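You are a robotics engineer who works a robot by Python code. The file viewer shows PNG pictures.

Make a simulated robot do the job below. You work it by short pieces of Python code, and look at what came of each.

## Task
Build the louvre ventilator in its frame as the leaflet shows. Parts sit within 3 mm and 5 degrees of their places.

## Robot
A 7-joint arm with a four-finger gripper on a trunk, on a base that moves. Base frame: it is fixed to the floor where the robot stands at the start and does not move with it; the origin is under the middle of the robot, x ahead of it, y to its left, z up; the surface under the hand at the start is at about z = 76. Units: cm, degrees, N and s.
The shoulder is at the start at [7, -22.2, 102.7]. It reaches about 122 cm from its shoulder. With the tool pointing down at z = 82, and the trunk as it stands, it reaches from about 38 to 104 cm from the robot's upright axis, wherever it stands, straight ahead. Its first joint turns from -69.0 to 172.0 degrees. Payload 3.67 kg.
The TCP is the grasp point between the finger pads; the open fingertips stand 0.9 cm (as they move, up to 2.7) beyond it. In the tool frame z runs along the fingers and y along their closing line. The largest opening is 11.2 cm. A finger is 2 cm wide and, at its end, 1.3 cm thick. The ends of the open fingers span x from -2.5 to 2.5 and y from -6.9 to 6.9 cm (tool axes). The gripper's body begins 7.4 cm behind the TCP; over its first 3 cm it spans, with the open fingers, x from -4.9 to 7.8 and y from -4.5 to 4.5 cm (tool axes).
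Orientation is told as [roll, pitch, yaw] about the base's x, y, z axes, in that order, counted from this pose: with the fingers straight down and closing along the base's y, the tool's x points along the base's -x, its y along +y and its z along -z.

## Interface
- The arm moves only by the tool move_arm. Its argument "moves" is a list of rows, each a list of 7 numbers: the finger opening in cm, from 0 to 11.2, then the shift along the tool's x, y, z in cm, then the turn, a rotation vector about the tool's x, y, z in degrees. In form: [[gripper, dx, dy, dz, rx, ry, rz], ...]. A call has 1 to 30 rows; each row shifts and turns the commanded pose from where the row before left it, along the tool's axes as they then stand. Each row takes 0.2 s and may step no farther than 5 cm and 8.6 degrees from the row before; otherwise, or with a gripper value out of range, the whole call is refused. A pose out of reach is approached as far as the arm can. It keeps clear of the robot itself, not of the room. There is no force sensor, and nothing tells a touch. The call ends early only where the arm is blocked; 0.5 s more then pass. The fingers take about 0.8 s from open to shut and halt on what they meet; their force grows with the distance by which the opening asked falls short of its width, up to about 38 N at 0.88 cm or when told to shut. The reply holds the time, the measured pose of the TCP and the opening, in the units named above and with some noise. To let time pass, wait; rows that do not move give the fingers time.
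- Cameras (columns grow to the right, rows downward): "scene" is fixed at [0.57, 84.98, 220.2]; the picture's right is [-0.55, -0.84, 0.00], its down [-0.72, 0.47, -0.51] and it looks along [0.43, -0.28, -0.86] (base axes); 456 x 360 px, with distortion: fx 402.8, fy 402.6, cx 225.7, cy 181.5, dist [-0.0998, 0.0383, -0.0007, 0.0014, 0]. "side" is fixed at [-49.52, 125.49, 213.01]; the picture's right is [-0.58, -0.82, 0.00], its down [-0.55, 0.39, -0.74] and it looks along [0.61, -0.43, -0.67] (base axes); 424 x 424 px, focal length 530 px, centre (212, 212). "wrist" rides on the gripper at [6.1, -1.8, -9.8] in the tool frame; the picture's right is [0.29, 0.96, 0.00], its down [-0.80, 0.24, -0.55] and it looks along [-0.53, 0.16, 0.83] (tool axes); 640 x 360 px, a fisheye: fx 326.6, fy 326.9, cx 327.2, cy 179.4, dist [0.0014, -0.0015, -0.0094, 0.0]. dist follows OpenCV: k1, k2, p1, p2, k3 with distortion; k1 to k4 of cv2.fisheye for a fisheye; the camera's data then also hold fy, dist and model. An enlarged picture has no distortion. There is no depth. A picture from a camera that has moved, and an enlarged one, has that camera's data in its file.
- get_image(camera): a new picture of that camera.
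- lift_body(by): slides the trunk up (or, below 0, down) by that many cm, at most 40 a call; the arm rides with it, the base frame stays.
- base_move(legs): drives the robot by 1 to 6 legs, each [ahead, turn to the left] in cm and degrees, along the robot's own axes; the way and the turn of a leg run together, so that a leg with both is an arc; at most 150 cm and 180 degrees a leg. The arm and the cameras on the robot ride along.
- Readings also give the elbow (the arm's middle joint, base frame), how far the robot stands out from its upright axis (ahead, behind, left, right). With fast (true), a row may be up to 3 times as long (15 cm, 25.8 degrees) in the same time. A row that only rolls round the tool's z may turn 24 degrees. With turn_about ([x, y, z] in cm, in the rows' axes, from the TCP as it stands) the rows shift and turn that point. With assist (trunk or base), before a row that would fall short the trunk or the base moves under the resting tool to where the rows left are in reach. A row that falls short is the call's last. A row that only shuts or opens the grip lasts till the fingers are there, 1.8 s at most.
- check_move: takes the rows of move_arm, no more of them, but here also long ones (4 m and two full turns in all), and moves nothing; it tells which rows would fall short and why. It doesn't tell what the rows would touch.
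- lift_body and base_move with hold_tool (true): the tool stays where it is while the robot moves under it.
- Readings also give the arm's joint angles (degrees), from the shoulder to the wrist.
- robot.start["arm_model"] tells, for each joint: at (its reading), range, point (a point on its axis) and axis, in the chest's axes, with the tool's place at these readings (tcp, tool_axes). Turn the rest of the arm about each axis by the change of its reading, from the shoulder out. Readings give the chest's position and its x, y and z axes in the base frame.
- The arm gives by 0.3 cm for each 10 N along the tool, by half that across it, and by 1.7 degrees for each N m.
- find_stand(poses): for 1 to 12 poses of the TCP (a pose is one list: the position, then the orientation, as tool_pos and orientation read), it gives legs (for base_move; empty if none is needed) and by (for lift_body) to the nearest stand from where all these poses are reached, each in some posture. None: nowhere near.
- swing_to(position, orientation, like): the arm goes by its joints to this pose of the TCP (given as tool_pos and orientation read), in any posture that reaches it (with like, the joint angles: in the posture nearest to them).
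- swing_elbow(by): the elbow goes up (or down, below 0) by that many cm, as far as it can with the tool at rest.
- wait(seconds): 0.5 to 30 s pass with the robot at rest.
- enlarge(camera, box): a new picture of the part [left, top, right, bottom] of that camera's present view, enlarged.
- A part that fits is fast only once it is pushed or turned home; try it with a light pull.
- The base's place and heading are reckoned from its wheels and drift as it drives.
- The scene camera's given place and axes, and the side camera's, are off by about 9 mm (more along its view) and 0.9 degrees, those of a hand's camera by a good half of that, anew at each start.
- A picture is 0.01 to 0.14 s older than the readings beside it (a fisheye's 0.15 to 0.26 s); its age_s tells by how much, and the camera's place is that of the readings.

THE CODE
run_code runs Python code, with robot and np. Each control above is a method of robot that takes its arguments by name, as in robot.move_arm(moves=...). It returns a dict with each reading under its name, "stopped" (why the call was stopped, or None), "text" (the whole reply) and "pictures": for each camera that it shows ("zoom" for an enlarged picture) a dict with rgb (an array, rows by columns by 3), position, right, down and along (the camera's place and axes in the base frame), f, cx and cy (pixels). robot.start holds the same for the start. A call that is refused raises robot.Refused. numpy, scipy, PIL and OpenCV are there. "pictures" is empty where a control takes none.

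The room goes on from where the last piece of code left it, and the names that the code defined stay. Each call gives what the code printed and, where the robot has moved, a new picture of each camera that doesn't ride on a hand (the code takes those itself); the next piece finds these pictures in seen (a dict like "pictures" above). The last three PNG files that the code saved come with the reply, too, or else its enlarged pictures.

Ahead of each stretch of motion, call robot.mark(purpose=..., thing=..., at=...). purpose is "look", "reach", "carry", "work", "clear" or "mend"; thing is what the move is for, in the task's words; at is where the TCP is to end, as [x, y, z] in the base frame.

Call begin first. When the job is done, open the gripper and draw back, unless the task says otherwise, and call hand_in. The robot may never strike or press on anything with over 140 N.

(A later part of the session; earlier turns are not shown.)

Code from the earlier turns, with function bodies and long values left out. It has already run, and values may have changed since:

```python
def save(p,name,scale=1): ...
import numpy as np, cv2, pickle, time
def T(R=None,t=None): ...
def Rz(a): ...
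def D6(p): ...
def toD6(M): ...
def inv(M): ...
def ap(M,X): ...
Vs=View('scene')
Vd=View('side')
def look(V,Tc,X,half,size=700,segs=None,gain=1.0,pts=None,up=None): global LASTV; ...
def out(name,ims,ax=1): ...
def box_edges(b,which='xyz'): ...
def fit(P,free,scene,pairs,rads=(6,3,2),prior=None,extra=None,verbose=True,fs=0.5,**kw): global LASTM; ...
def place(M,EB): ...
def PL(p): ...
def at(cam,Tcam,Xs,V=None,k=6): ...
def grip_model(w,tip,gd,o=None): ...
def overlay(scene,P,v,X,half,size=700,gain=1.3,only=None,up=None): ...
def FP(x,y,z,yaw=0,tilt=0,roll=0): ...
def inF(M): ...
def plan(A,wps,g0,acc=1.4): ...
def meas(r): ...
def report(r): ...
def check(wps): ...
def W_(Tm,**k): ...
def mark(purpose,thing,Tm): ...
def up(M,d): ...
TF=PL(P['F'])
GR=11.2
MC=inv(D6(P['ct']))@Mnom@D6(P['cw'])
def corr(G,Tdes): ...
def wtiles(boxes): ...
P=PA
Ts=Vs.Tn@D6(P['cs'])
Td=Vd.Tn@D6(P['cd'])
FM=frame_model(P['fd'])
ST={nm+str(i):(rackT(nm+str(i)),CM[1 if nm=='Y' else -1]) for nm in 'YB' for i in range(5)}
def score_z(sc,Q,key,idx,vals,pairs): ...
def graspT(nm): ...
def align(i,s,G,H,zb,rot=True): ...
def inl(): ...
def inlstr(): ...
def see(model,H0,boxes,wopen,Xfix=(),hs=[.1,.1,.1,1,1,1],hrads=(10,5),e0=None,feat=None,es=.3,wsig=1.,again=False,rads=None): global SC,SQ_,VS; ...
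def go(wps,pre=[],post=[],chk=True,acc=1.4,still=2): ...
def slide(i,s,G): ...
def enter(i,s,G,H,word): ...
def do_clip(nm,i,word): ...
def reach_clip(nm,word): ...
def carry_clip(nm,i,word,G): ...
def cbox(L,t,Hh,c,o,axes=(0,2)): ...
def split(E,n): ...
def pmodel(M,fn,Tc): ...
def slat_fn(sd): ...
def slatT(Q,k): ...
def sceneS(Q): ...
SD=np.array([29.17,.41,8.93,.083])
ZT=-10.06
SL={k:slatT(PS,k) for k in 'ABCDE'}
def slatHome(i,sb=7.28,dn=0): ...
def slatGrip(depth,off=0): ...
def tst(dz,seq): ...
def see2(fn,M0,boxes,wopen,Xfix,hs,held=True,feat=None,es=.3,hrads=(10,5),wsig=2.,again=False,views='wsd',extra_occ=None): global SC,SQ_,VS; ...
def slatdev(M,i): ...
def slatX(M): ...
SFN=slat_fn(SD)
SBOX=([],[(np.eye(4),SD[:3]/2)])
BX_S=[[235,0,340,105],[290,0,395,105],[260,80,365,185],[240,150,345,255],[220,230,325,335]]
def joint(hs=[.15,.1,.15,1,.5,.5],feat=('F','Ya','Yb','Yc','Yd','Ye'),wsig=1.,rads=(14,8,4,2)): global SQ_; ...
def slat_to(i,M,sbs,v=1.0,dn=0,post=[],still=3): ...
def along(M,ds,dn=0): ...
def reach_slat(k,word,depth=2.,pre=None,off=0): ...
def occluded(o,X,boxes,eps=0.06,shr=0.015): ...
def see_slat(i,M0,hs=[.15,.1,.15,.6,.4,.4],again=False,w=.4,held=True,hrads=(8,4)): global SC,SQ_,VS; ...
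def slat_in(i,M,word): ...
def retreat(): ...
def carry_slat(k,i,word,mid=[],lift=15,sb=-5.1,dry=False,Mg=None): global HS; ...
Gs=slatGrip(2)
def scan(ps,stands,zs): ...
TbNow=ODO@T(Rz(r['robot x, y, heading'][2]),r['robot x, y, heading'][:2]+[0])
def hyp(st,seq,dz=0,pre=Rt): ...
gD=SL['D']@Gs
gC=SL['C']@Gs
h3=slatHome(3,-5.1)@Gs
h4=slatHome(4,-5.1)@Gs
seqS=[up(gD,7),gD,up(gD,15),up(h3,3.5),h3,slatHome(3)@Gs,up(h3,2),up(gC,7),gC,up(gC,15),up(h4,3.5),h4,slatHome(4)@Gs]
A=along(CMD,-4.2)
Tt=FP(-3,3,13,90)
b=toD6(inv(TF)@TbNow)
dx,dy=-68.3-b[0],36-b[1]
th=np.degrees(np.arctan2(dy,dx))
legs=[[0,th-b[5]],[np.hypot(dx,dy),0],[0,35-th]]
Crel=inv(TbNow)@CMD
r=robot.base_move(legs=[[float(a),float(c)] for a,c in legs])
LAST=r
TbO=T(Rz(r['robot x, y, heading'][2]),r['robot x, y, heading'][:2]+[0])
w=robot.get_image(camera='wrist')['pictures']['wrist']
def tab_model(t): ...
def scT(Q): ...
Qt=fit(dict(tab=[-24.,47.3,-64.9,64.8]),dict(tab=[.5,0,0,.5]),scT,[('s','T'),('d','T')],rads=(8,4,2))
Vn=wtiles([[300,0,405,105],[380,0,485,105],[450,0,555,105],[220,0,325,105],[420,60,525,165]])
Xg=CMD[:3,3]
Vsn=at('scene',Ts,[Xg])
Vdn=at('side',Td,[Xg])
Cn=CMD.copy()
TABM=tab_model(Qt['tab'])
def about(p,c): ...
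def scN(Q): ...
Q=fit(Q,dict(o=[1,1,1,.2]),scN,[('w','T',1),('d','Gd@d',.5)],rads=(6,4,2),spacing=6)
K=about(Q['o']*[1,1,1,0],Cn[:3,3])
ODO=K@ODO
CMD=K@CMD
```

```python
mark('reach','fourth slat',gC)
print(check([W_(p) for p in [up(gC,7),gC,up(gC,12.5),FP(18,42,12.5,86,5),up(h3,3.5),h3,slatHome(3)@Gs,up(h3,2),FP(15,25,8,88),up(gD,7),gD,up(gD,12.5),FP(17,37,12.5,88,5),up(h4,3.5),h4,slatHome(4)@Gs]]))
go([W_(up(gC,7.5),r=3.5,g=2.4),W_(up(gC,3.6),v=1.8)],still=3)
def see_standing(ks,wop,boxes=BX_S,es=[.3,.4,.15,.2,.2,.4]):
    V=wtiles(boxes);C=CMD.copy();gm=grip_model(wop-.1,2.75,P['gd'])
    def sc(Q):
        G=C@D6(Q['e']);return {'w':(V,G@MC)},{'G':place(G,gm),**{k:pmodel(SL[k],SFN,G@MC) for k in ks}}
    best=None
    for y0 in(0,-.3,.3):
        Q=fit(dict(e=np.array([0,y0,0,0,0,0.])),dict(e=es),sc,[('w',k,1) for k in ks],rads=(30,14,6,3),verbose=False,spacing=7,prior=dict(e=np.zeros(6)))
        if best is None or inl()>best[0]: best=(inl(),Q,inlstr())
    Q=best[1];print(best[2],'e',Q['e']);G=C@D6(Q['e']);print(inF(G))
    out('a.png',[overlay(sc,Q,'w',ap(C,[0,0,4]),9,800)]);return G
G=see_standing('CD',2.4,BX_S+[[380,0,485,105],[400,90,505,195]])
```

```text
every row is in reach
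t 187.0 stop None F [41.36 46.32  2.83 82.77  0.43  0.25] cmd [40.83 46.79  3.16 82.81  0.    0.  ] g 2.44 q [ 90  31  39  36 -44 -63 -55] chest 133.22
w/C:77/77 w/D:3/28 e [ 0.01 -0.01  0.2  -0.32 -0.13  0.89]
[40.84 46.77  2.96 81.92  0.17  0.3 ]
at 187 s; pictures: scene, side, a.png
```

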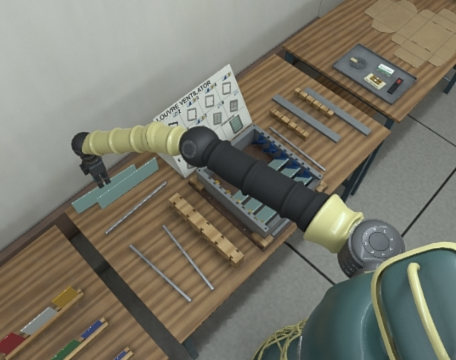

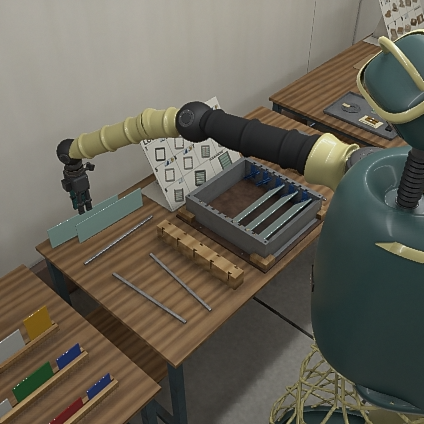

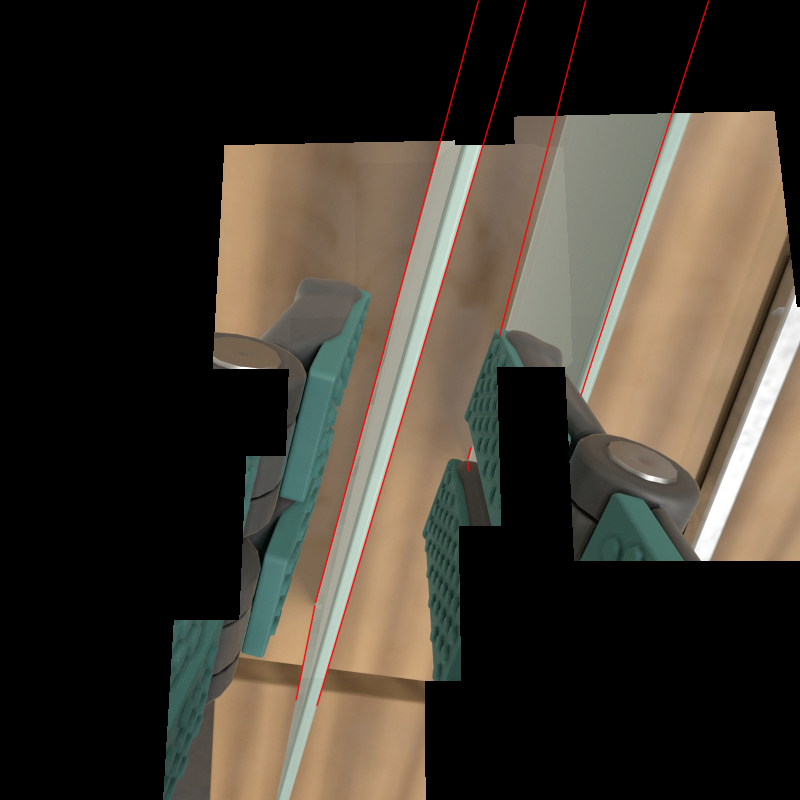

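```python
Vc={'w':wtiles(BX_S+[[380,0,485,105],[400,90,505,195]]),'s':at('scene',Ts,slatX(SL['C'])),'d':at('side',Td,slatX(SL['C']))}
Cc=CMD.copy();gm=grip_model(2.3,2.75,P['gd'])
def scCD(Q):
    G=Cc@D6(Q['e']);cams={'w':(Vc['w'],G@MC),'s':(Vc['s'],Ts),'d':(Vc['d'],Td)};o={'G':place(G,gm)}
    for v in cams:
        for k in 'CD': o['%s%s@%s'%(k,v,v)]=pmodel(SL[k]@D6(Q[k]),SFN,cams[v][1])
    return cams,o
z6=np.zeros(6);fp=[(v,'%s%s@%s'%(k,v,v),.5) for v in 'sd' for k in 'CD'];wp=[('w','%sw@w'%k,1.5) for k in 'CD']
sg=[.3,.3,.03,.01,.01,1]
Q=fit(dict(e=z6,C=np.array([0,.05,0,0,0,.9]),D=z6),dict(C=sg,D=sg),scCD,fp,rads=(5,3,2),spacing=7);print(inlstr())
Q=fit(Q,dict(e=[.3,.4,.2,.3,.3,.4]),scCD,wp,rads=(30,14,6,3),spacing=7);print(inlstr())
Q=fit(Q,dict(e=[.3,.4,.2,.3,.3,.4],C=sg,D=sg),scCD,wp+fp,rads=(6,3,2),spacing=7,prior=dict(e=z6));print(inlstr())
out('a.png',[overlay(scCD,Q,'w',ap(Cc,[0,0,4]),9,520),overlay(scCD,Q,'s',ap(SL['C'],[0,0,3]),17,520),overlay(scCD,Q,'d',ap(SL['C'],[0,0,3]),17,520)])
```

```text
s/Cs:71:0.10 s/Ds:118:0.41 d/Cd:85:0.21 d/Dd:136:0.18
   C [ 0.011 -0.215 -0.042 -0.005 -0.001  1.04 ] +- [0.007 0.014 0.016 0.01  0.01  0.026]
   D [-0.002 -0.015  0.018 -0.015  0.001 -0.167] +- [0.008 0.012 0.014 0.01  0.01  0.021]
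s/Cs@s:71/71 s/Ds@s:117/118 d/Cd@d:75/85 d/Dd@d:133/136
w/Cw:71:0.28 w/Dw:26:0.51
   e [ 0.296  0.243  0.232  1.768 -0.383 -0.109] +- [0.205 0.004 0.051 0.033 0.238 0.025]
w/Cw@w:69/77 w/Dw@w:20/26
w/Cw:70:0.22 w/Dw:26:0.42 s/Cs:72:0.11 s/Ds:118:0.36 d/Cd:83:0.21 d/Dd:136:0.18
   e [ 0.255  0.241  0.229  1.772 -0.333 -0.13 ] +- [0.243 0.017 0.064 0.038 0.241 0.036]
   C [ 0.011 -0.217 -0.045 -0.005 -0.004  1.053] +- [0.007 0.012 0.014 0.01  0.01  0.025]
   D [-0.004 -0.019  0.014 -0.033  0.003 -0.183] +- [0.007 0.011 0.013 0.01  0.01  0.02 ]
w/Cw@w:69/77 w/Dw@w:23/26 s/Cs@s:72/72 s/Ds@s:117/118 d/Cd@d:73/85 d/Dd@d:131/136
at 187 s; pictures: a.png
```

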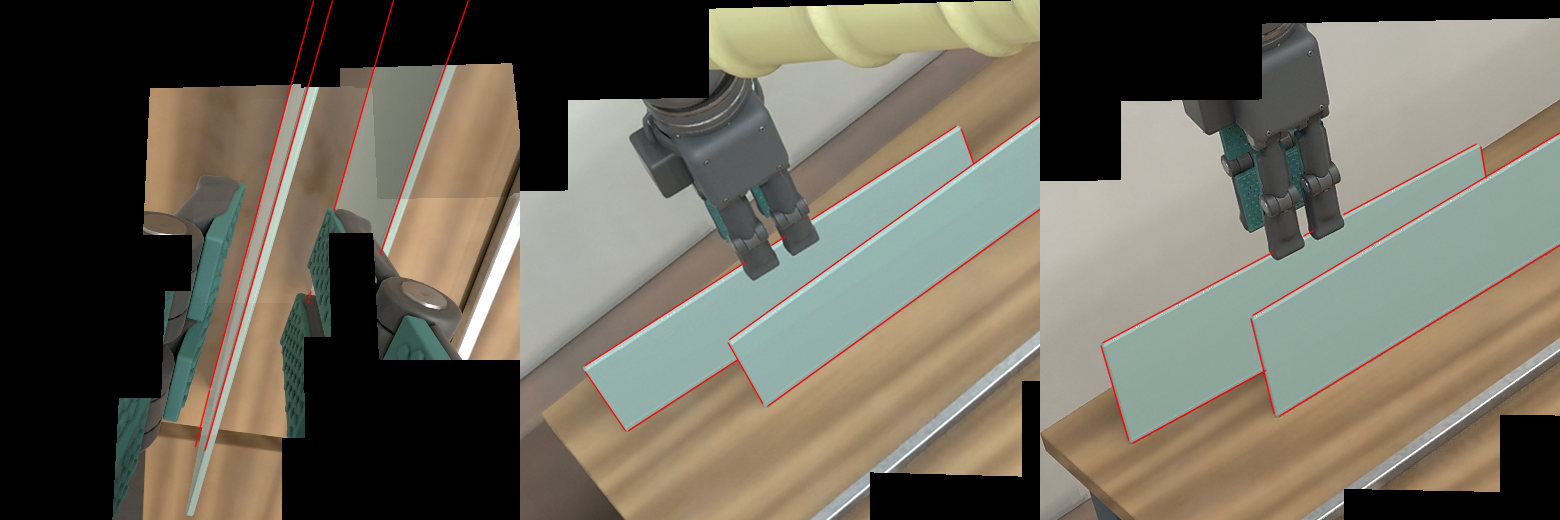

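```python
Q['e']=np.array([0,-.22,.2,-.32,-.13,-.16])
Q=fit(Q,dict(e=[.3,.4,.2,.3,.3,.4]),scCD,wp,rads=(5,3,2),spacing=7,prior=dict(e=z6));print(inlstr())
out('b.png',[overlay(scCD,Q,'w',ap(Cc,[0,0,4]),9,600)])
assert inl()>85
for k in 'CD': SL[k]=SL[k]@D6(Q[k]);ST['slat'+k]=(SL[k],SBOX)
G=Cc@D6(Q['e']*[0,1,1,1,0,1]);gC=SL['C']@Gs;gD=SL['D']@Gs;print(inF(G),inF(gC))
go([W_(corr(G,gC),v=1.5)],still=2)
G=see_standing('CD',2.4,BX_S+[[380,0,485,105],[400,90,505,195]]);print(toD6(inv(gC)@G))
```

```text
w/Cw:77:0.13 w/Dw:27:0.25
   e [ 0.087 -0.232  0.259 -0.325 -0.273 -0.148] +- [0.138 0.005 0.029 0.028 0.201 0.025]
w/Cw@w:77/77 w/Dw@w:27/28
[41.06 46.76  2.9  82.96  0.04  0.32] [41.04 46.77 -0.48 83.86  0.   -0.01]
t 188.3 stop None F [41.24 46.39 -0.58 83.36  0.58 -0.17] cmd [40.83 46.8  -0.22 83.71 -0.04 -0.33] g 2.44 q [ 87  30  39  32 -43 -62 -56] chest 133.22
w/C:60/64 w/D:20/24 e [-0.44 -0.21  0.08 -0.27 -0.17  0.21]
[41.09 47.21 -0.31 83.51  0.16 -0.08]
[-0.45  0.   -0.18  0.06 -0.17  0.36]
at 188 s; pictures: scene, side, b.png, a.png
```

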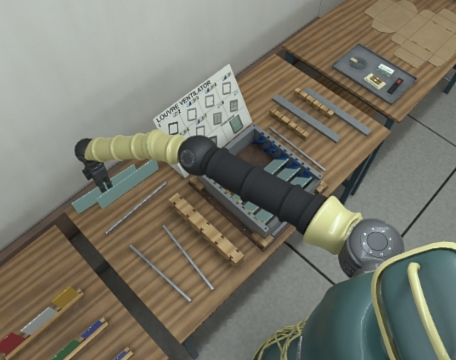

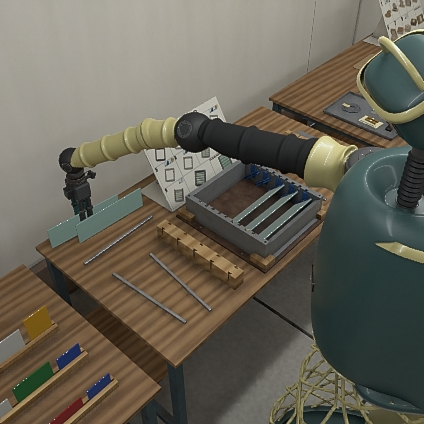

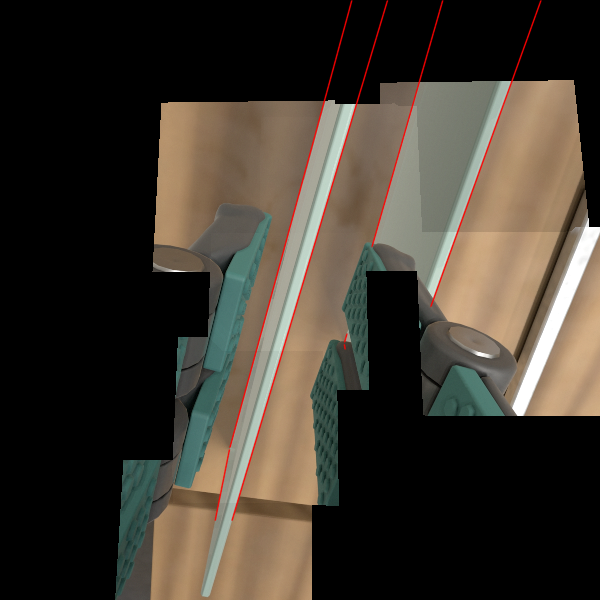

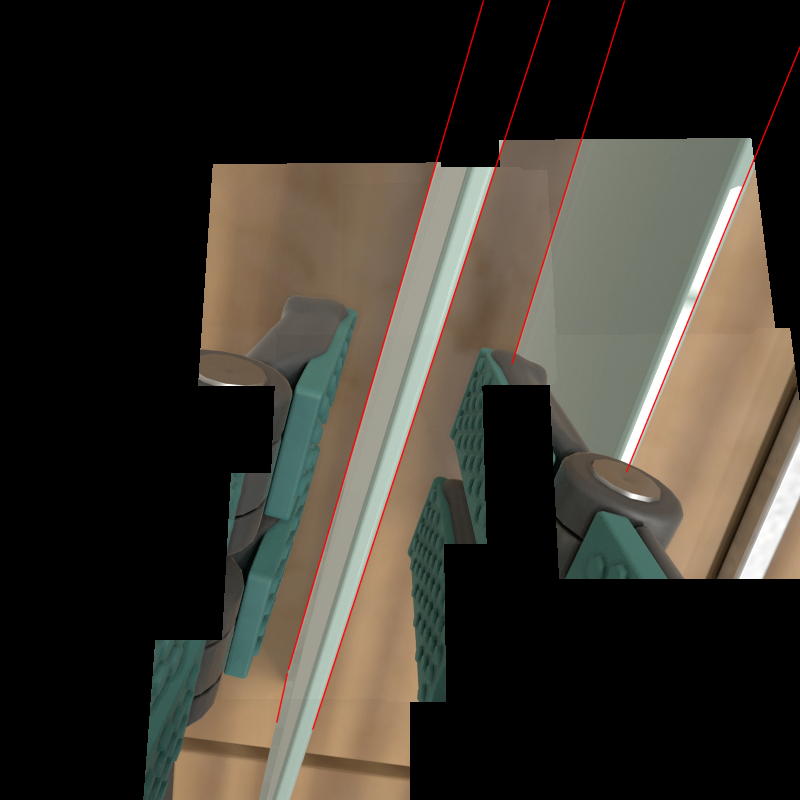

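```python
import inspect
print(inF(CMD),inF(G),GR); print(SD,ZT,toD6(inv(TF)@SL['C']),toD6(inv(TF)@SL['D']))
print(toD6(inv(CMD)@SL['C']),toD6(inv(G)@SL['C']), toD6(inv(Gs)))
HS=inv(G)@SL['C']@T(None,[0,0,.12])
hov=slatHome(3,-5.1)@inv(HS)
print(inF(hov))
wps=[W_(up(CMD,12.5),r=2.5,v=3),W_(FP(18,42,12.5,86,5),r=4),W_(up(hov,3.5),r=3.2,v=3.9),W_(hov,v=1.6)]
for B,g in plan(CMD,wps,0):
    c=ap(inv(TF)@B@HS,[[x*SD[0]/2,0,-SD[2]/2] for x in (-1,1)])
    print(inF(B),c[0],c[-1])
print(check(wps))
```

```text
[40.83 46.8  -0.22 83.71 -0.04 -0.33] [41.09 47.21 -0.31 83.51  0.16 -0.08] 2.4
[29.17  0.41  8.93  0.08] -10.06 [41.04 46.77 -5.65 -0.   -0.01 83.86] [36.58 38.53 -5.59 -0.03 -0.02 87.2 ]
[  0.    -0.18   5.43   0.23 179.99  -0.51] [   0.46   -0.      5.34   -0.56 -179.83    0.09] [  0.     0.     5.17   0.   180.     0.  ]
[ -6.25   0.45   7.42  89.64   0.17 -45.06]
[40.83 46.8   0.51 83.71 -0.04 -0.33] [39.32 31.81 -9.13] [42.34 60.83 -9.22]
[40.83 46.8   2.6  83.71 -0.04 -0.33] [39.32 31.81 -7.04] [42.34 60.83 -7.13]
[40.83 46.8   5.55 83.71 -0.04 -0.33] [39.32 31.81 -4.1 ] [42.34 60.83 -4.18]
[40.83 46.8   8.5  83.71 -0.04 -0.33] [39.32 31.81 -1.14] [42.34 60.83 -1.22]
[40.45 46.72 11.37 83.75 -0.04 -0.41] [38.97 31.73  1.72] [41.96 60.75  1.64]
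[37.87 46.17 12.31 84.01 -0.04 -0.93] [36.54 31.18  2.65] [39.41 60.21  2.59]
[34.1  45.38 12.34 84.39 -0.05 -1.71] [33.   30.38  2.68] [35.67 59.43  2.65]
[29.85 44.49 12.38 84.81 -0.04 -2.57] [29.01 29.48  2.71] [31.47 58.54  2.71]
[25.6  43.6  12.43 85.24 -0.03 -3.44] [25.02 28.58  2.74] [27.26 57.66  2.77]
[21.49 42.72 12.47 85.65 -0.02 -4.3 ] [21.16 27.7   2.78] [23.19 56.8   2.83]
[18.07 41.03 12.45 86.02 -0.03 -5.93] [18.11 26.    2.77] [19.96 55.11  2.86]
[15.69 38.04 12.35 86.34 -0.09 -8.81] [16.3  22.99  2.71] [17.98 52.11  2.84]
[ 13.75  34.72  12.22  86.63  -0.16 -12.01] [14.97 19.66  2.67] [16.5  48.79  2.82]
[ 11.81  31.4   12.1   86.93  -0.2  -15.22] [13.64 16.33  2.65] [15.02 45.46  2.84]
[  9.88  28.08  11.97  87.22  -0.23 -18.42] [12.29 13.    2.68] [13.53 42.14  2.87]
[  7.94  24.76  11.84  87.52  -0.24 -21.62] [10.94  9.67  2.73] [12.03 38.82  2.94]
[  6.    21.44  11.72  87.82  -0.24 -24.82] [9.58 6.35 2.82] [10.51 35.5   3.02]
[  4.06  18.12  11.59  88.11  -0.22 -28.02] [8.21 3.03 2.94] [ 8.99 32.19  3.13]
[  2.13  14.8   11.47  88.41  -0.18 -31.22] [ 6.82 -0.28  3.09] [ 7.45 28.88  3.26]
[  0.19  11.48  11.34  88.7   -0.13 -34.42] [ 5.41 -3.6   3.27] [ 5.89 25.57  3.42]
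[ -1.75   8.16  11.21  88.99  -0.06 -37.62] [ 3.99 -6.91  3.48] [ 4.32 22.26  3.59]
[ -3.54   5.09  11.1   89.25   0.02 -40.58] [ 2.65 -9.96  3.7 ] [ 2.85 19.21  3.77]
[ -4.68   3.13  11.02  89.42   0.08 -42.47] [  1.79 -11.91   3.85] [ 1.91 17.26  3.89]
[ -5.46   1.81  10.69  89.53   0.12 -43.74] [  1.21 -13.23   3.67] [ 1.26 15.94  3.7 ]
[ -6.04   0.82   9.65  89.61   0.15 -44.7 ] [  0.77 -14.22   2.75] [ 0.78 14.95  2.76]
[ -6.24   0.46   8.15  89.64   0.17 -45.04] [  0.61 -14.57   1.3 ] [ 0.61 14.6   1.3 ]
[ -6.25   0.45   7.42  89.64   0.17 -45.06] [  0.6  -14.59   0.57] [ 0.6  14.59  0.57]
every row is in reach
at 188 s; pictures: scene, side
```

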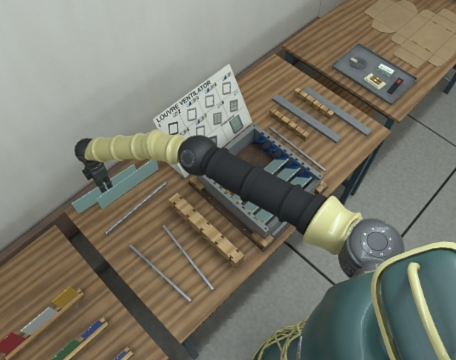

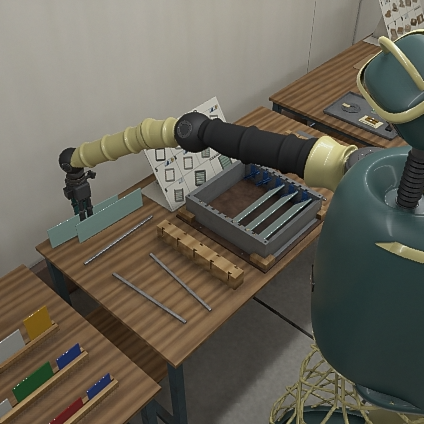

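```python
Mg=CMD@inv(G)@SL['C']; Mg=CMD@T(None,[-.2,0,0])@inv(CMD)@Mg
ST.pop('slatC',None)
G,M=carry_slat('C',3,'fourth slat',mid=[W_(FP(18,42,12.5,86,5),r=4)],lift=12.5,Mg=Mg)
print(inF(meas(LAST)))
```

```text
lowest over frame 0.5722034611052087
t 195.9 stop None F [ -5.94  -0.09   6.83  89.13  -0.02 -44.9 ] cmd [ -6.25   0.25   7.42  89.64   0.17 -45.06] g 0.42 q [110  32 -46 137 -29  81 -64] chest 133.48
w/F:17/48 w/Yc:0/6 s/Ps:29/58 d/Pd:62/63 w/Pw:3/20 sd [0.07 0.01 0.04 0.06 0.25 0.07]
tool [ -6.21   0.5    7.67  89.24   0.24 -45.11] e [-0.26 -0.2  -0.15  0.05 -0.07  0.41] h [ 0.16  0.39 -0.43  0.42  0.65 -0.75]
s(L,M,R) [-4.502 -4.668 -4.834] n [-0.238 -0.428 -0.618] y 0.108 tilt 0.42
[ -5.94  -0.09   6.83  89.13  -0.02 -44.9 ]
at 196 s; pictures: scene, side, a.png
```

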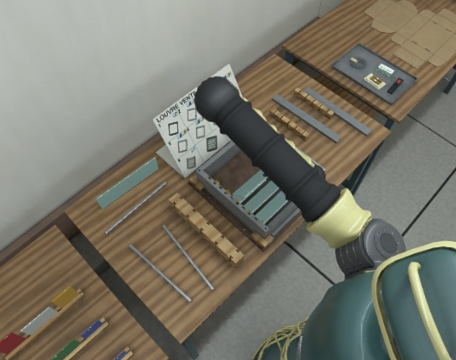

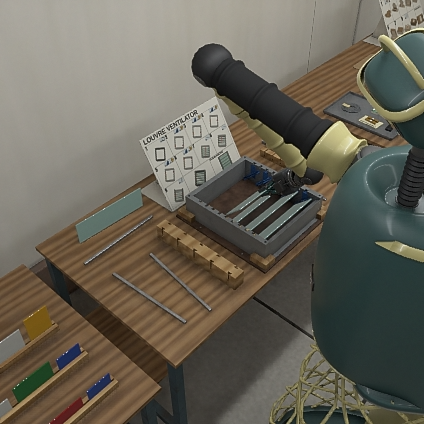

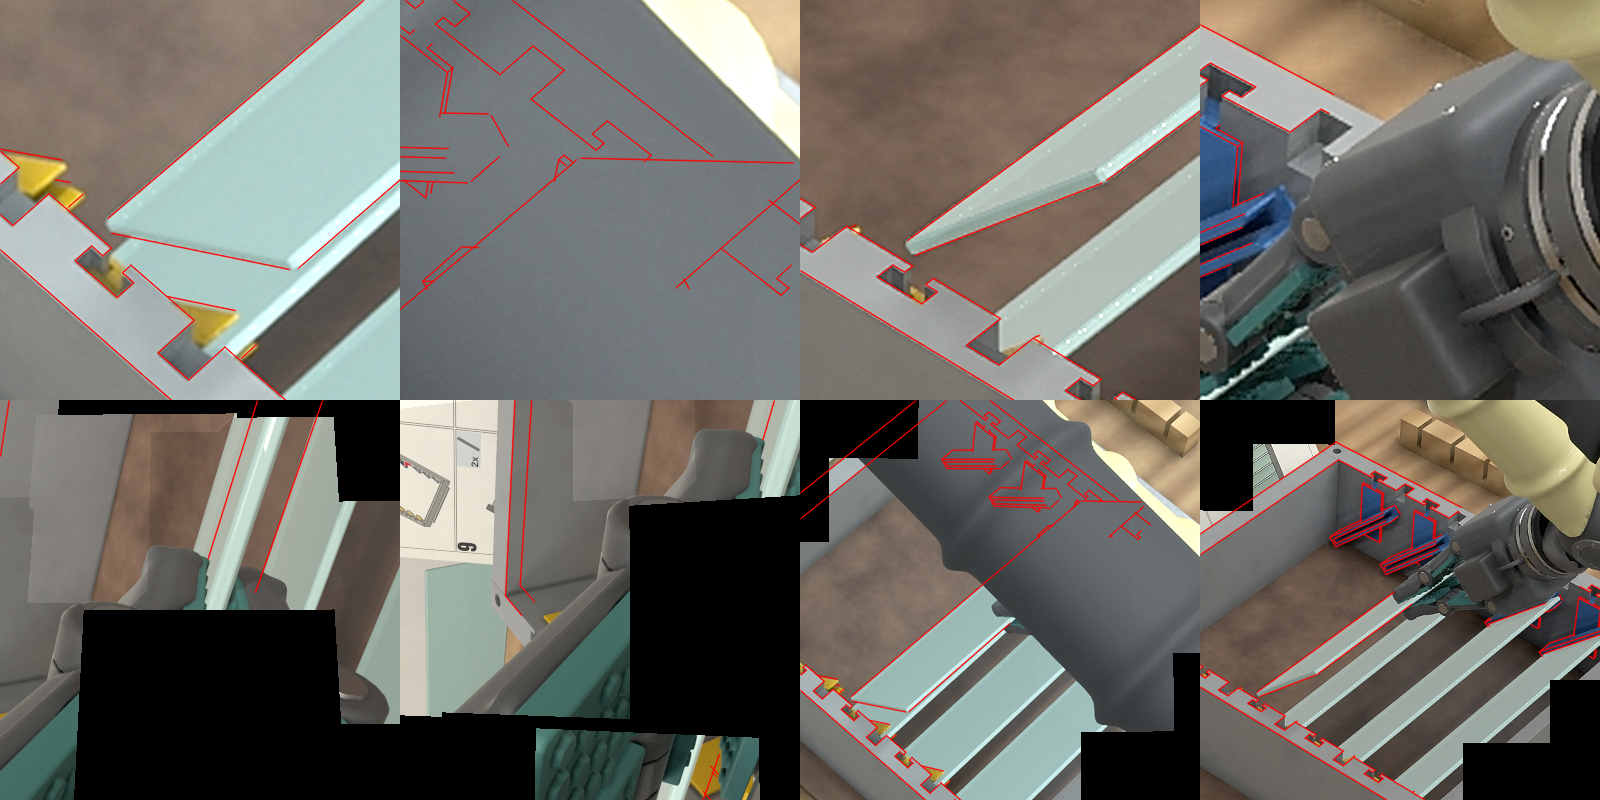

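```python
CMD=meas(LAST)
G,M=see_slat(3,CMD@HS,hs=[.3,.3,.3,.6,.4,.6],again=True)
print(toD6(inv(G)@M))
```

```text
w/F:42/44 w/Yc:10/17 s/Ps:29/57 d/Pd:73/73 w/Pw:22/22 sd [0.06 0.01 0.03 0.04 0.22 0.05]
tool [ -6.13   0.07   6.75  89.19   0.07 -44.85] e [-0.16  0.19 -0.08 -0.05 -0.1  -0.06] h [ 0.53  0.19  0.24  0.14  0.52 -0.27]
s(L,M,R) [-4.517 -4.7   -4.883] n [-0.222 -0.421 -0.621] y 0.125 tilt 0.30
[  -0.1    -0.      5.06   -0.04 -179.21    0.23]
at 196 s; pictures: a.png
```

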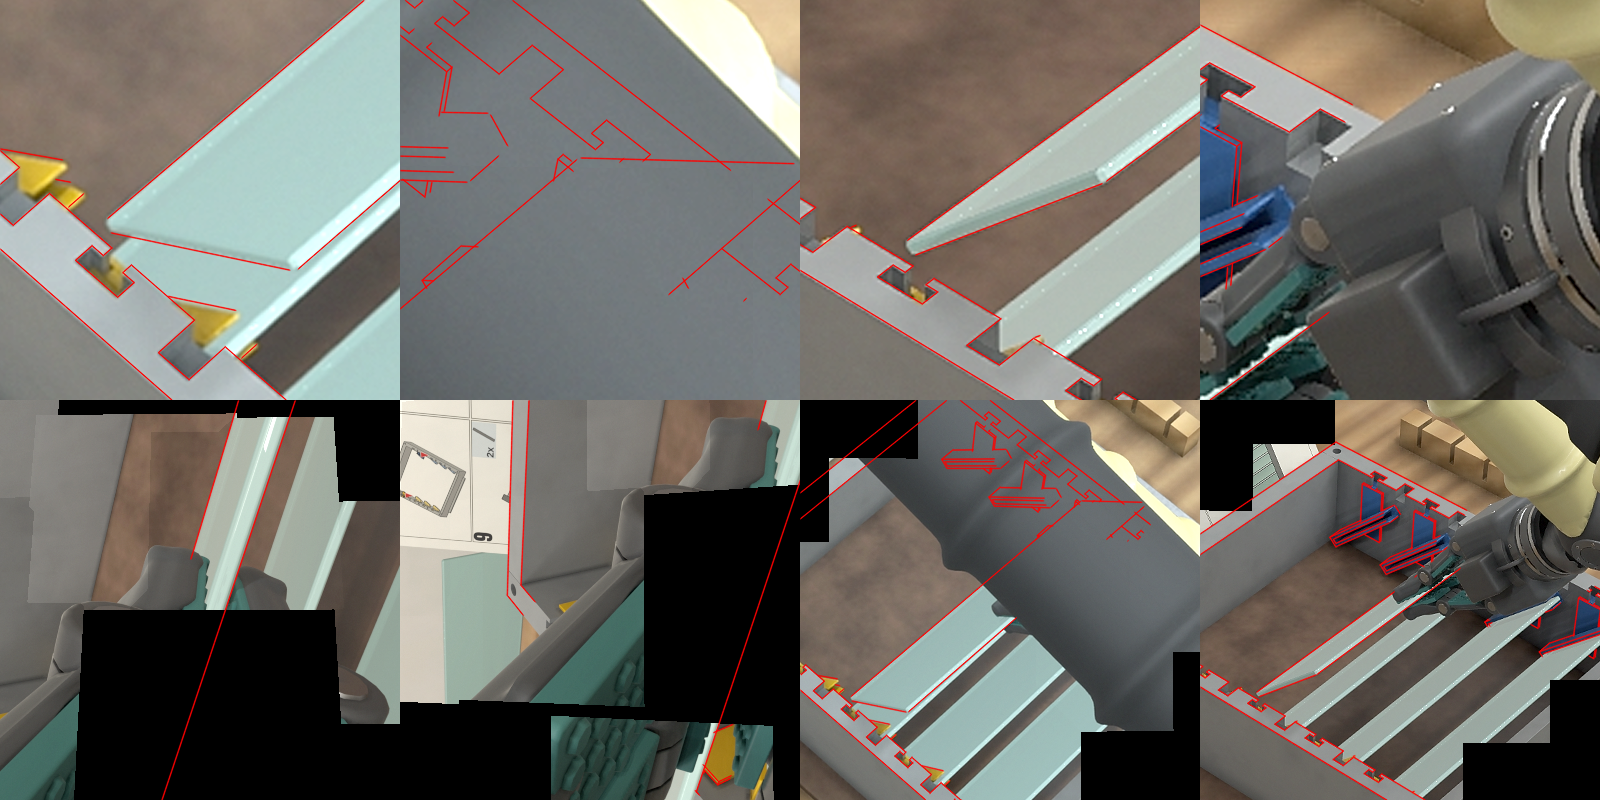

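```python
dd=G[:3,3]-meas(LAST)[:3,3]; ODO=T(None,dd*[.7,.7,0])@ODO
CMD=G.copy()
mark('carry','fourth slat',slatHome(3,-1.75)@inv(M)@CMD)
Mx=slat_to(3,M,[-3.8,-1.75],v=1.2)
G,M=see_slat(3,Mx)
```

```text
t 197.5 stop None F [ -3.76  -0.13   5.04  90.18   1.04 -45.19] cmd [ -3.77  -0.17   4.93  89.97   0.79 -45.15] g 0.42 q [109  32 -45 134 -29  79 -64] chest 133.48
w/F:36/39 w/Yc:1/5 s/Ps:31/70 d/Pd:74/75 w/Pw:20/22 sd [0.03 0.01 0.03 0.04 0.2  0.05]
tool [ -3.85  -0.39   5.01  90.11   1.33 -45.18] e [ 0.22 -0.01 -0.12  0.04 -0.54 -0.14] h [ 0.09 -0.01  0.14  0.02 -0.15  0.26]
s(L,M,R) [-1.928 -1.891 -1.853] n [-0.056  0.009  0.074] y 0.103 tilt 0.02
at 198 s; pictures: scene, side, a.png
```

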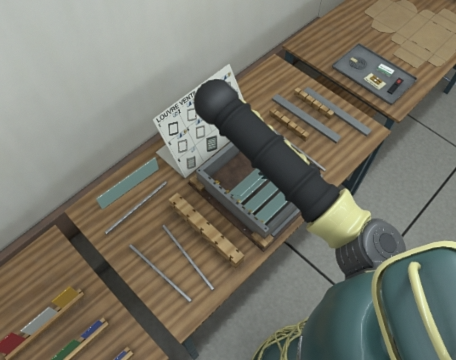

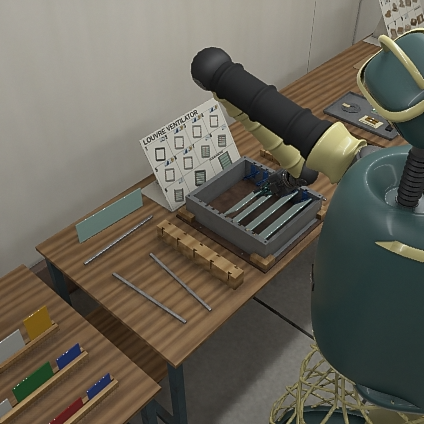

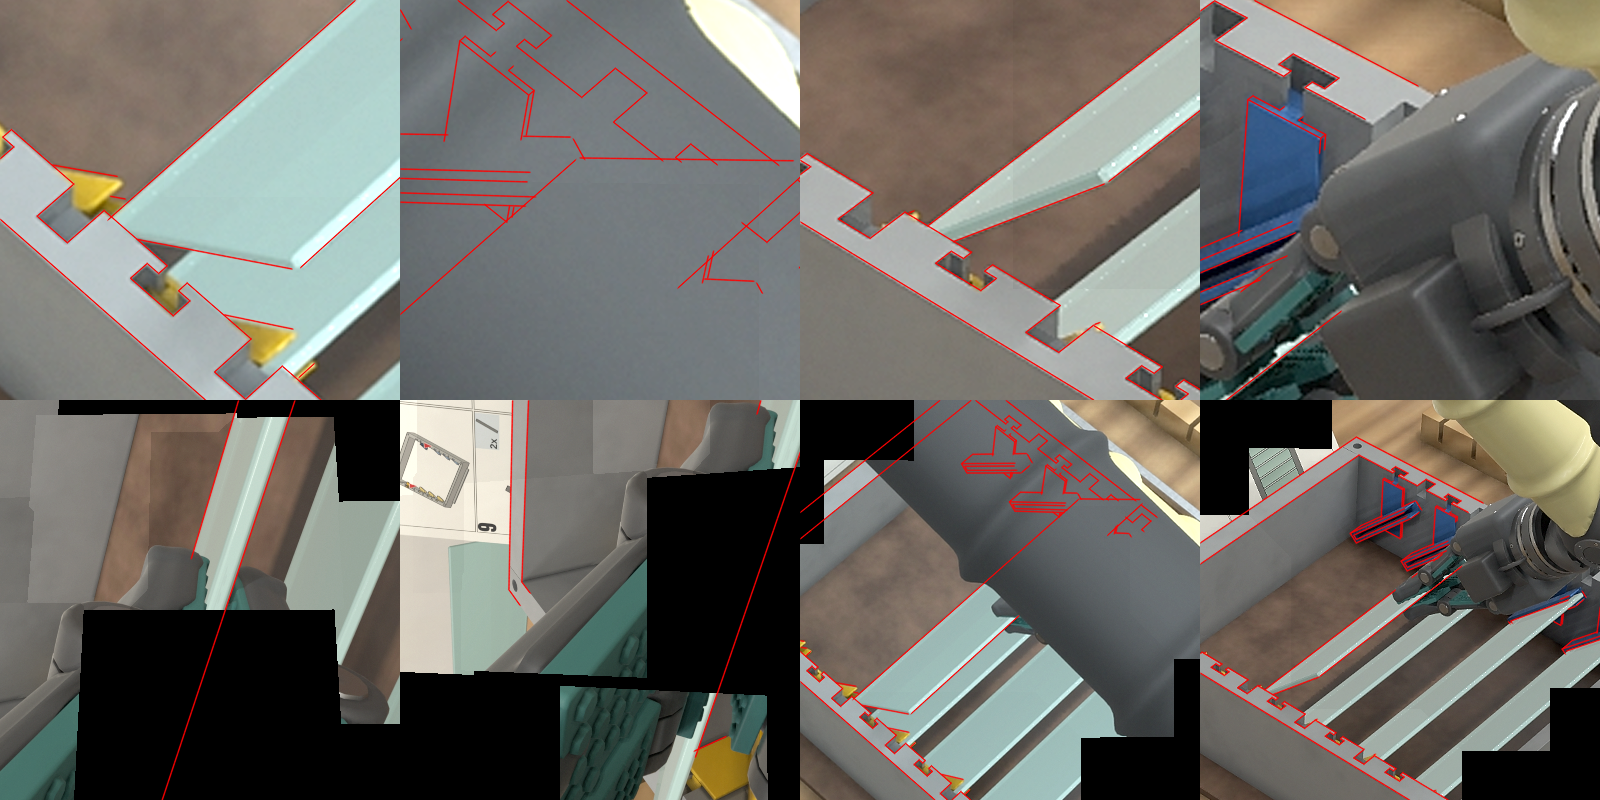

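```python
G,M=slat_in(3,M,'fourth slat')
```

```text
s(L,M,R) [-1.928 -1.891 -1.853] n [-0.056  0.009  0.074] y 0.103 tilt 0.02
t 199.0 stop None F [ -2.41  -0.49   3.74  89.54   0.96 -45.4 ] cmd [ -2.45  -0.25   3.58  89.72   0.64 -45.18] g 0.42 q [108  32 -43 131 -28  78 -63] chest 133.48
w/F:2/35 w/Yc:0/1 w/Yd:1/2 s/Ps:30/68 d/Pd:64/65 w/Pw:21/21 sd [0.02 0.01 0.04 0.05 0.23 0.06]
tool [ -2.44  -0.12   3.58  89.69   0.65 -45.27] e [-0.12 -0.01  0.    0.09 -0.01  0.02] h [-0.09 -0.01  0.01  0.07 -0.14 -0.32]
s(L,M,R) [-0.044 -0.008  0.027] n [ 0.089  0.008 -0.073] y -0.080 tilt 0.07
s(L,M,R) [-0.044 -0.008  0.027] n [ 0.089  0.008 -0.073] y -0.080 tilt 0.07
t 201.3 stop None F [  2.57  -0.16  -1.49  89.69   0.96 -45.3 ] cmd [  2.65  -0.25  -1.52  89.72   0.64 -45.18] g 1.43 q [104  33 -38 123 -26  72 -62] chest 133.46
w/F:29/30 w/Yd:3/7 s/Ps:53/77 d/Pd:46/46 sd [0.1  0.01 0.03 0.05 0.21 0.07]
tool [  3.06  -0.22  -1.46  89.55   0.67 -44.96] e [-0.02 -0.33  0.25 -0.22 -0.03  0.17] h [ 0.    0.01  0.05  0.13 -0.2  -0.04]
s(L,M,R) [7.247 7.297 7.348] n [-0.011 -0.022 -0.032] y 0.016 tilt 0.13
at 201 s; pictures: scene, side, a.png
```

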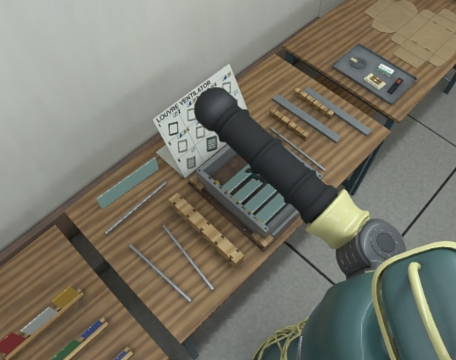

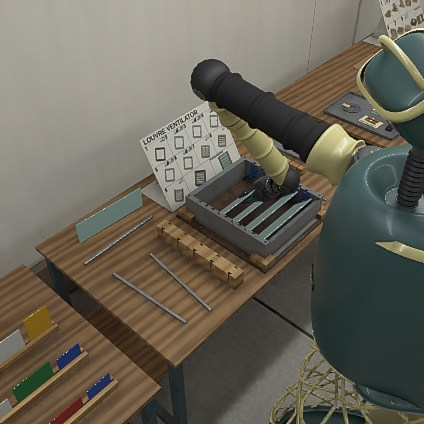

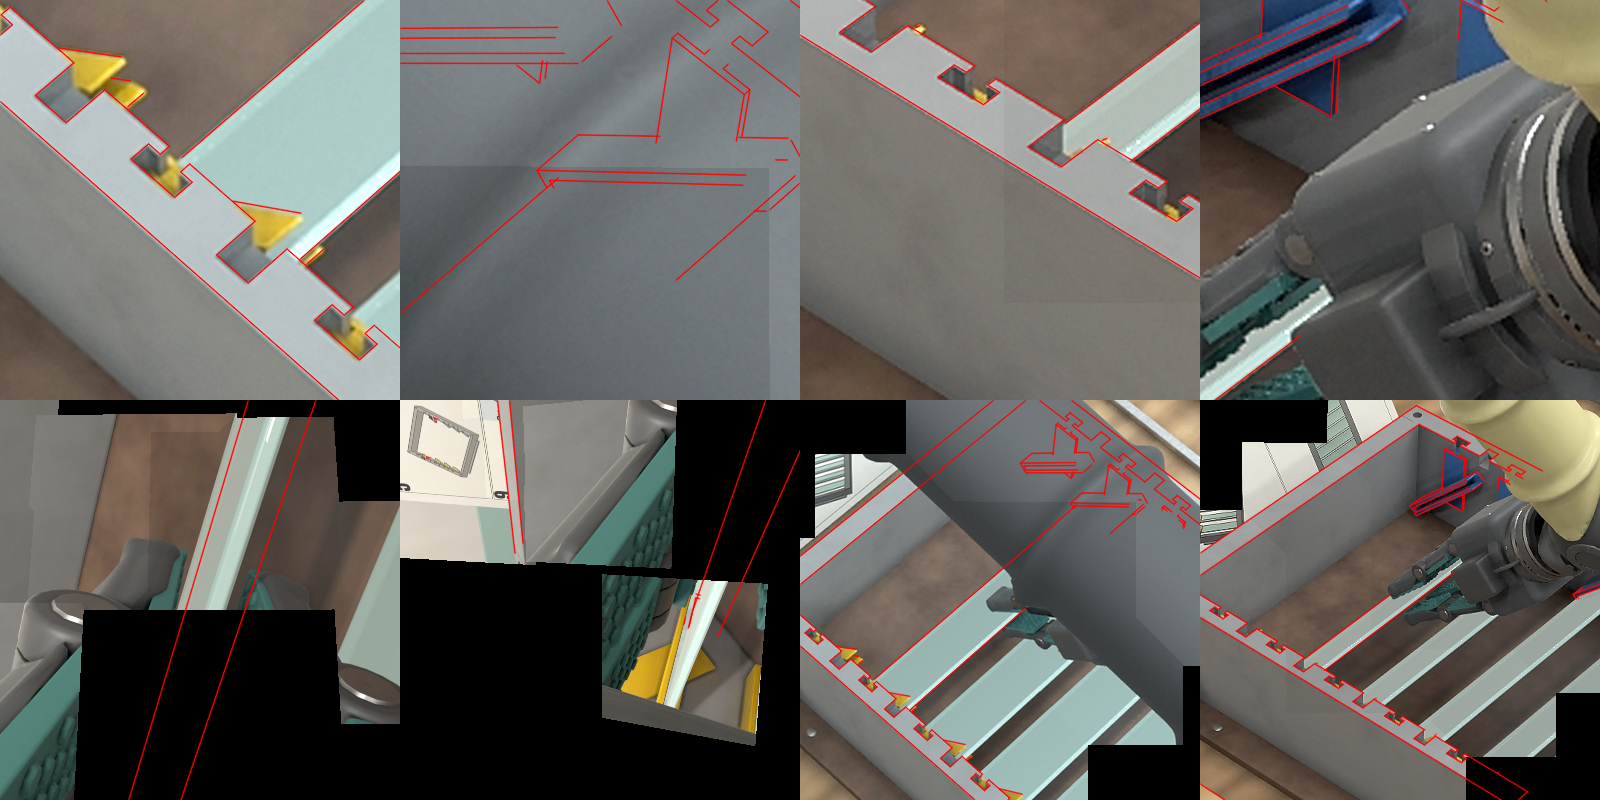

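```python
mark('clear','fourth slat',up(along(CMD,-4.2),5))
G,g=reach_slat('D','fifth slat',pre=retreat()+[W_(FP(15,25,8,88),r=6)])
print(inF(G),inF(g))
G=see_standing(['D'],3.2)
print(toD6(inv(g)@G))
```

```text
t 206.7 stop None F [36.41 38.68 -0.11 87.46 -0.1  -0.1 ] cmd [36.58 38.53 -0.42 87.2  -0.   -0.03] g 3.23 q [100  36  20  55 -35 -49 -59] chest 133.33
w/S:61/64 e [-0.    0.37 -0.05  0.28 -0.02 -0.3 ]
[36.21 38.55 -0.37 87.49  0.   -0.31] [36.58 38.53 -0.42 87.2  -0.   -0.03]
w/D:64/64 e [-0.35  0.35 -0.18  0.23 -0.03 -0.3 ]
[36.25 38.9  -0.24 87.5   0.02 -0.26]
[-0.35  0.35 -0.18  0.23 -0.03 -0.3 ]
at 207 s; pictures: scene, side, a.png
```

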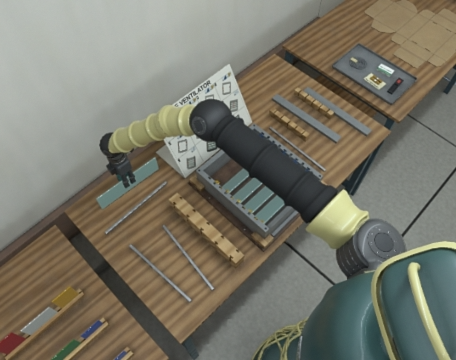

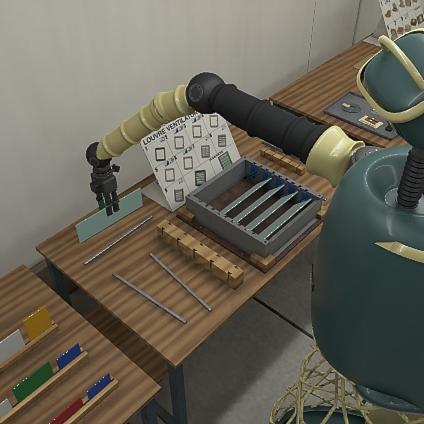

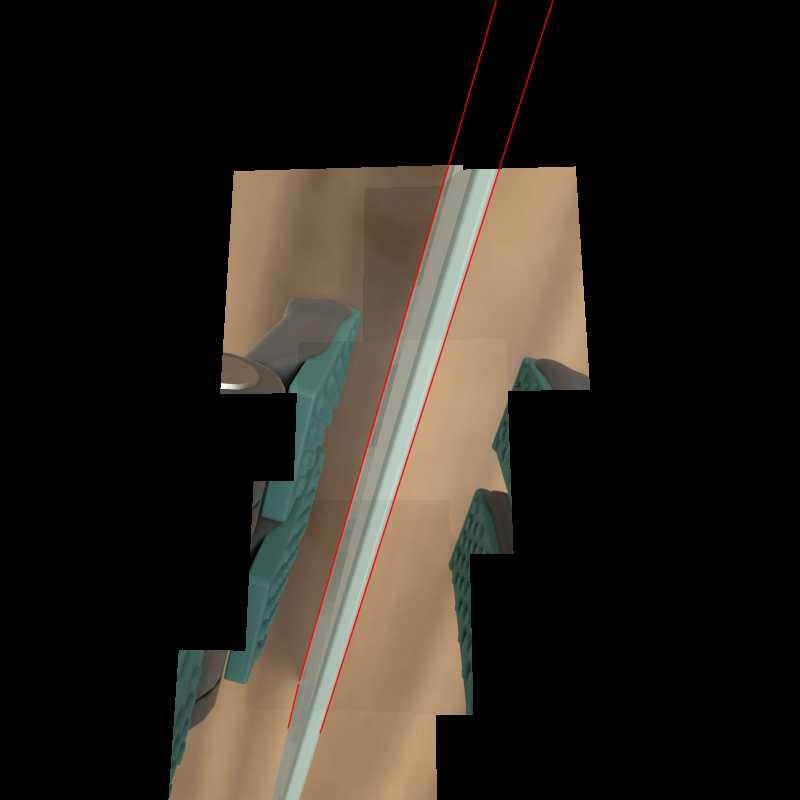

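```python
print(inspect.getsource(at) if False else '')
print({k:P[k] for k in P if k[0] in 'rc' and k not in('rkc',)})
RP={}
for k in ['r1','r2','r3','r4']:
    Mr=PL(np.r_[P[k][:2],0,P[k][2]]) if len(P[k])==3 else PL(P[k])
    Mr=inv(TF)@Mr; Mr[2,3]=ZT+.4; RP[k]=TF@Mr; print(k,toD6(Mr))
Xs=np.concatenate([ap(RP[k],[[x,0,0] for x in(-14,0,14)]) for k in RP])
VRs=at('scene',Ts,Xs);VRd=at('side',Td,Xs)
ims=[]
for V,Tc in((VRs,Ts),(VRd,Td)):
    ims.append(np.hstack([look(V,Tc,ap(RP[k],[x,0,0]),3,200,segs=[(a,b) for a,b in box_edges((RP[k],np.array([16,.4,.4])))]) for k in RP for x in(-16,16)]))
    ims.append(np.hstack([look(V,Tc,ap(RP[k],[x,0,0]),3,200) for k in RP for x in(-16,16)]))
out('a.png',ims,0)
```

```text
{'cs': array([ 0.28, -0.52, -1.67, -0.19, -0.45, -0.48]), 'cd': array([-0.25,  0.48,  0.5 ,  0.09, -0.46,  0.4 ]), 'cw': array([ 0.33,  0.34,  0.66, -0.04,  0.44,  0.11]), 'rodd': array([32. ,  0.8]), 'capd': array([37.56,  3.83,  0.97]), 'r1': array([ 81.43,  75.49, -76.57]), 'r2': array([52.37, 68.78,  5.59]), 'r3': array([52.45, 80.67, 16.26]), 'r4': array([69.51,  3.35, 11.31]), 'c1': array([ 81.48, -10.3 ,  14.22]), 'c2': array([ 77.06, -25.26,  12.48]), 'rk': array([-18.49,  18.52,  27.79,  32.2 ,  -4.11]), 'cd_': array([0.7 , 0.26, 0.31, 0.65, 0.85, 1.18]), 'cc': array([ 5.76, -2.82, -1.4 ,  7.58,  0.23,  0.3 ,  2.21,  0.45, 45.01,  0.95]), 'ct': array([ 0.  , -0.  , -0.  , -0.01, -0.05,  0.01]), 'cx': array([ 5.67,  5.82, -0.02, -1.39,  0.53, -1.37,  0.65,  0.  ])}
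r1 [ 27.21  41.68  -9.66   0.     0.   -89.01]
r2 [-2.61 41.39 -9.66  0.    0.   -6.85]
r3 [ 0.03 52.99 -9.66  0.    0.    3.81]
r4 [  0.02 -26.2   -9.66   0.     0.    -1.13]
at 207 s; pictures: a.png
```

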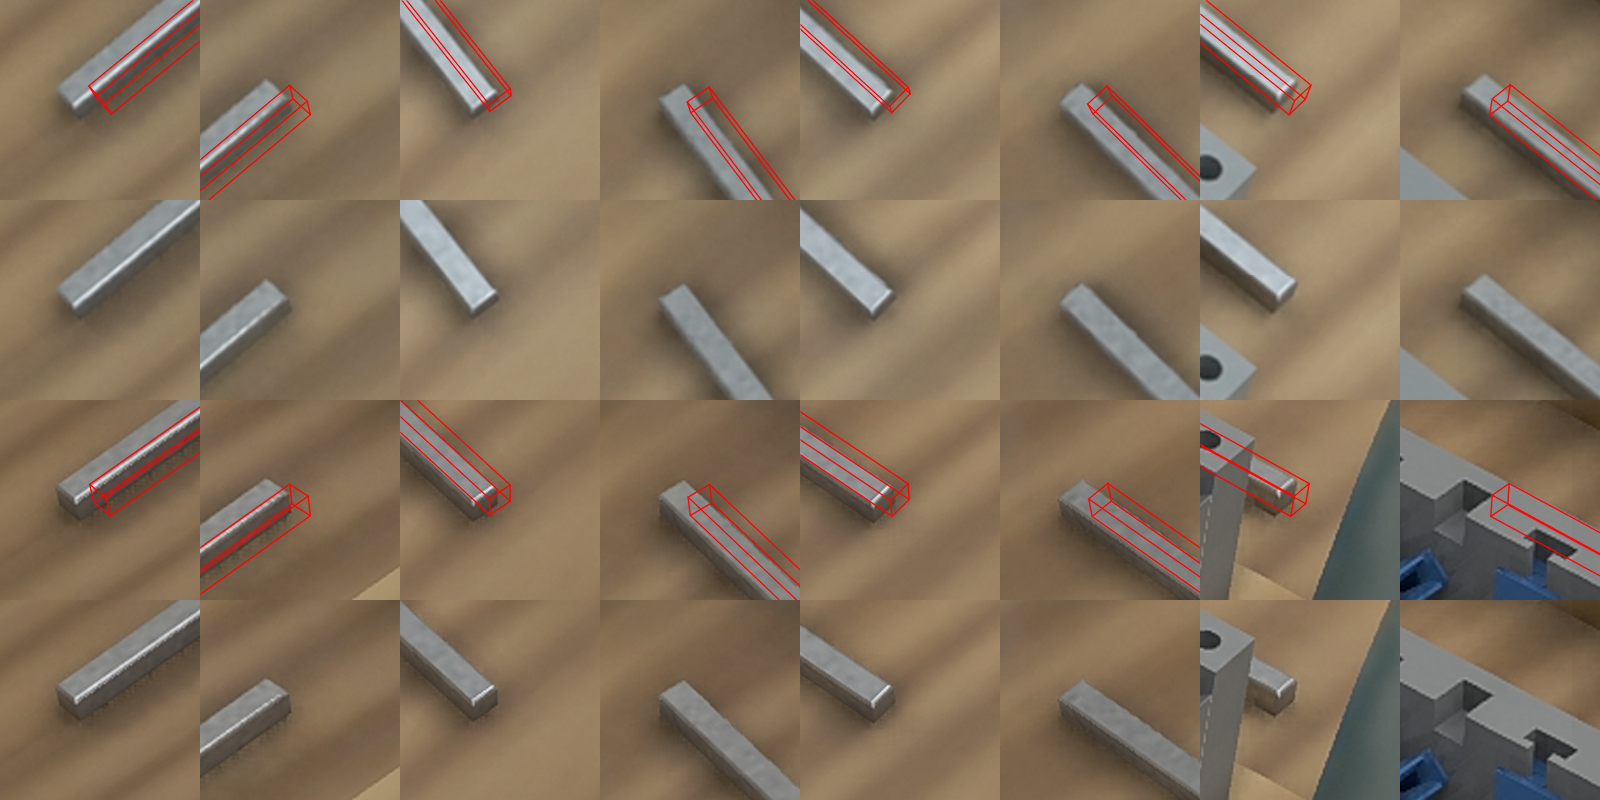

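```python
Qr={k:np.array([*toD6(inv(TF)@RP[k])[:2]+np.array([.35,.45]),toD6(inv(TF)@RP[k])[5]]) for k in RP}
Qr['d']=np.array([32.2,.8,.8]);Qr['z']=np.array([ZT])
def rodM(Q,k): return TF@T(Rz(Q[k][2]),[Q[k][0],Q[k][1],Q['z'][0]+Q['d'][2]/2])
def scr(Q):
    cams={'s':(VRs,Ts),'d':(VRd,Td)};o={'F':place(TF,FM)}
    for k in RP:
        for v in cams: o['%s%s@%s'%(k,v,v)]=pmodel(rodM(Q,k),lambda oo:cbox(*Q['d'],.06,oo,axes=(0,1,2)),cams[v][1])
    return cams,o
prs=[(v,'%s%s@%s'%(k,v,v),.5) for k in RP for v in 'sd']
Qr=fit(Qr,dict(r1=.5,r2=.5,r3=.5,r4=.5,d=[.3,.1,.1],z=.1),scr,prs,rads=(8,5,3,2),spacing=6,maxn=40,al=2,endm=1)
print(inlstr())
ims=[np.hstack([overlay(scr,Qr,v,ap(rodM(Qr,k),[x,0,0]),2,200) for k in RP for x in(-16,16)]) for v in 'sd']
out('a.png',ims,0)
```

```text
s/r1s:53:0.26 d/r1d:81:0.15 s/r2s:82:0.11 d/r2d:82:0.24 s/r3s:82:0.17 d/r3d:82:0.30 s/r4s:82:0.24 d/r4d:3:0.20
   r1 [ 27.003  42.365 -88.995] +- [0.007 0.025 0.023]
   r2 [-2.214 41.867 -6.661] +- [0.019 0.005 0.016]
   r3 [ 0.433 53.506  3.873] +- [0.018 0.004 0.016]
   r4 [  0.585 -25.853  -1.016] +- [0.023 0.008 0.032]
   d [32.35   0.847  0.205] +- [0.022 0.006 0.013]
   z [-9.278] +- [0.011]
s/r1s@s:51/82 d/r1d@d:77/82 s/r2s@s:82/82 d/r2d@d:82/82 s/r3s@s:82/82 d/r3d@d:82/82 s/r4s@s:82/82 d/r4d@d:2/3
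at 207 s; pictures: a.png
```

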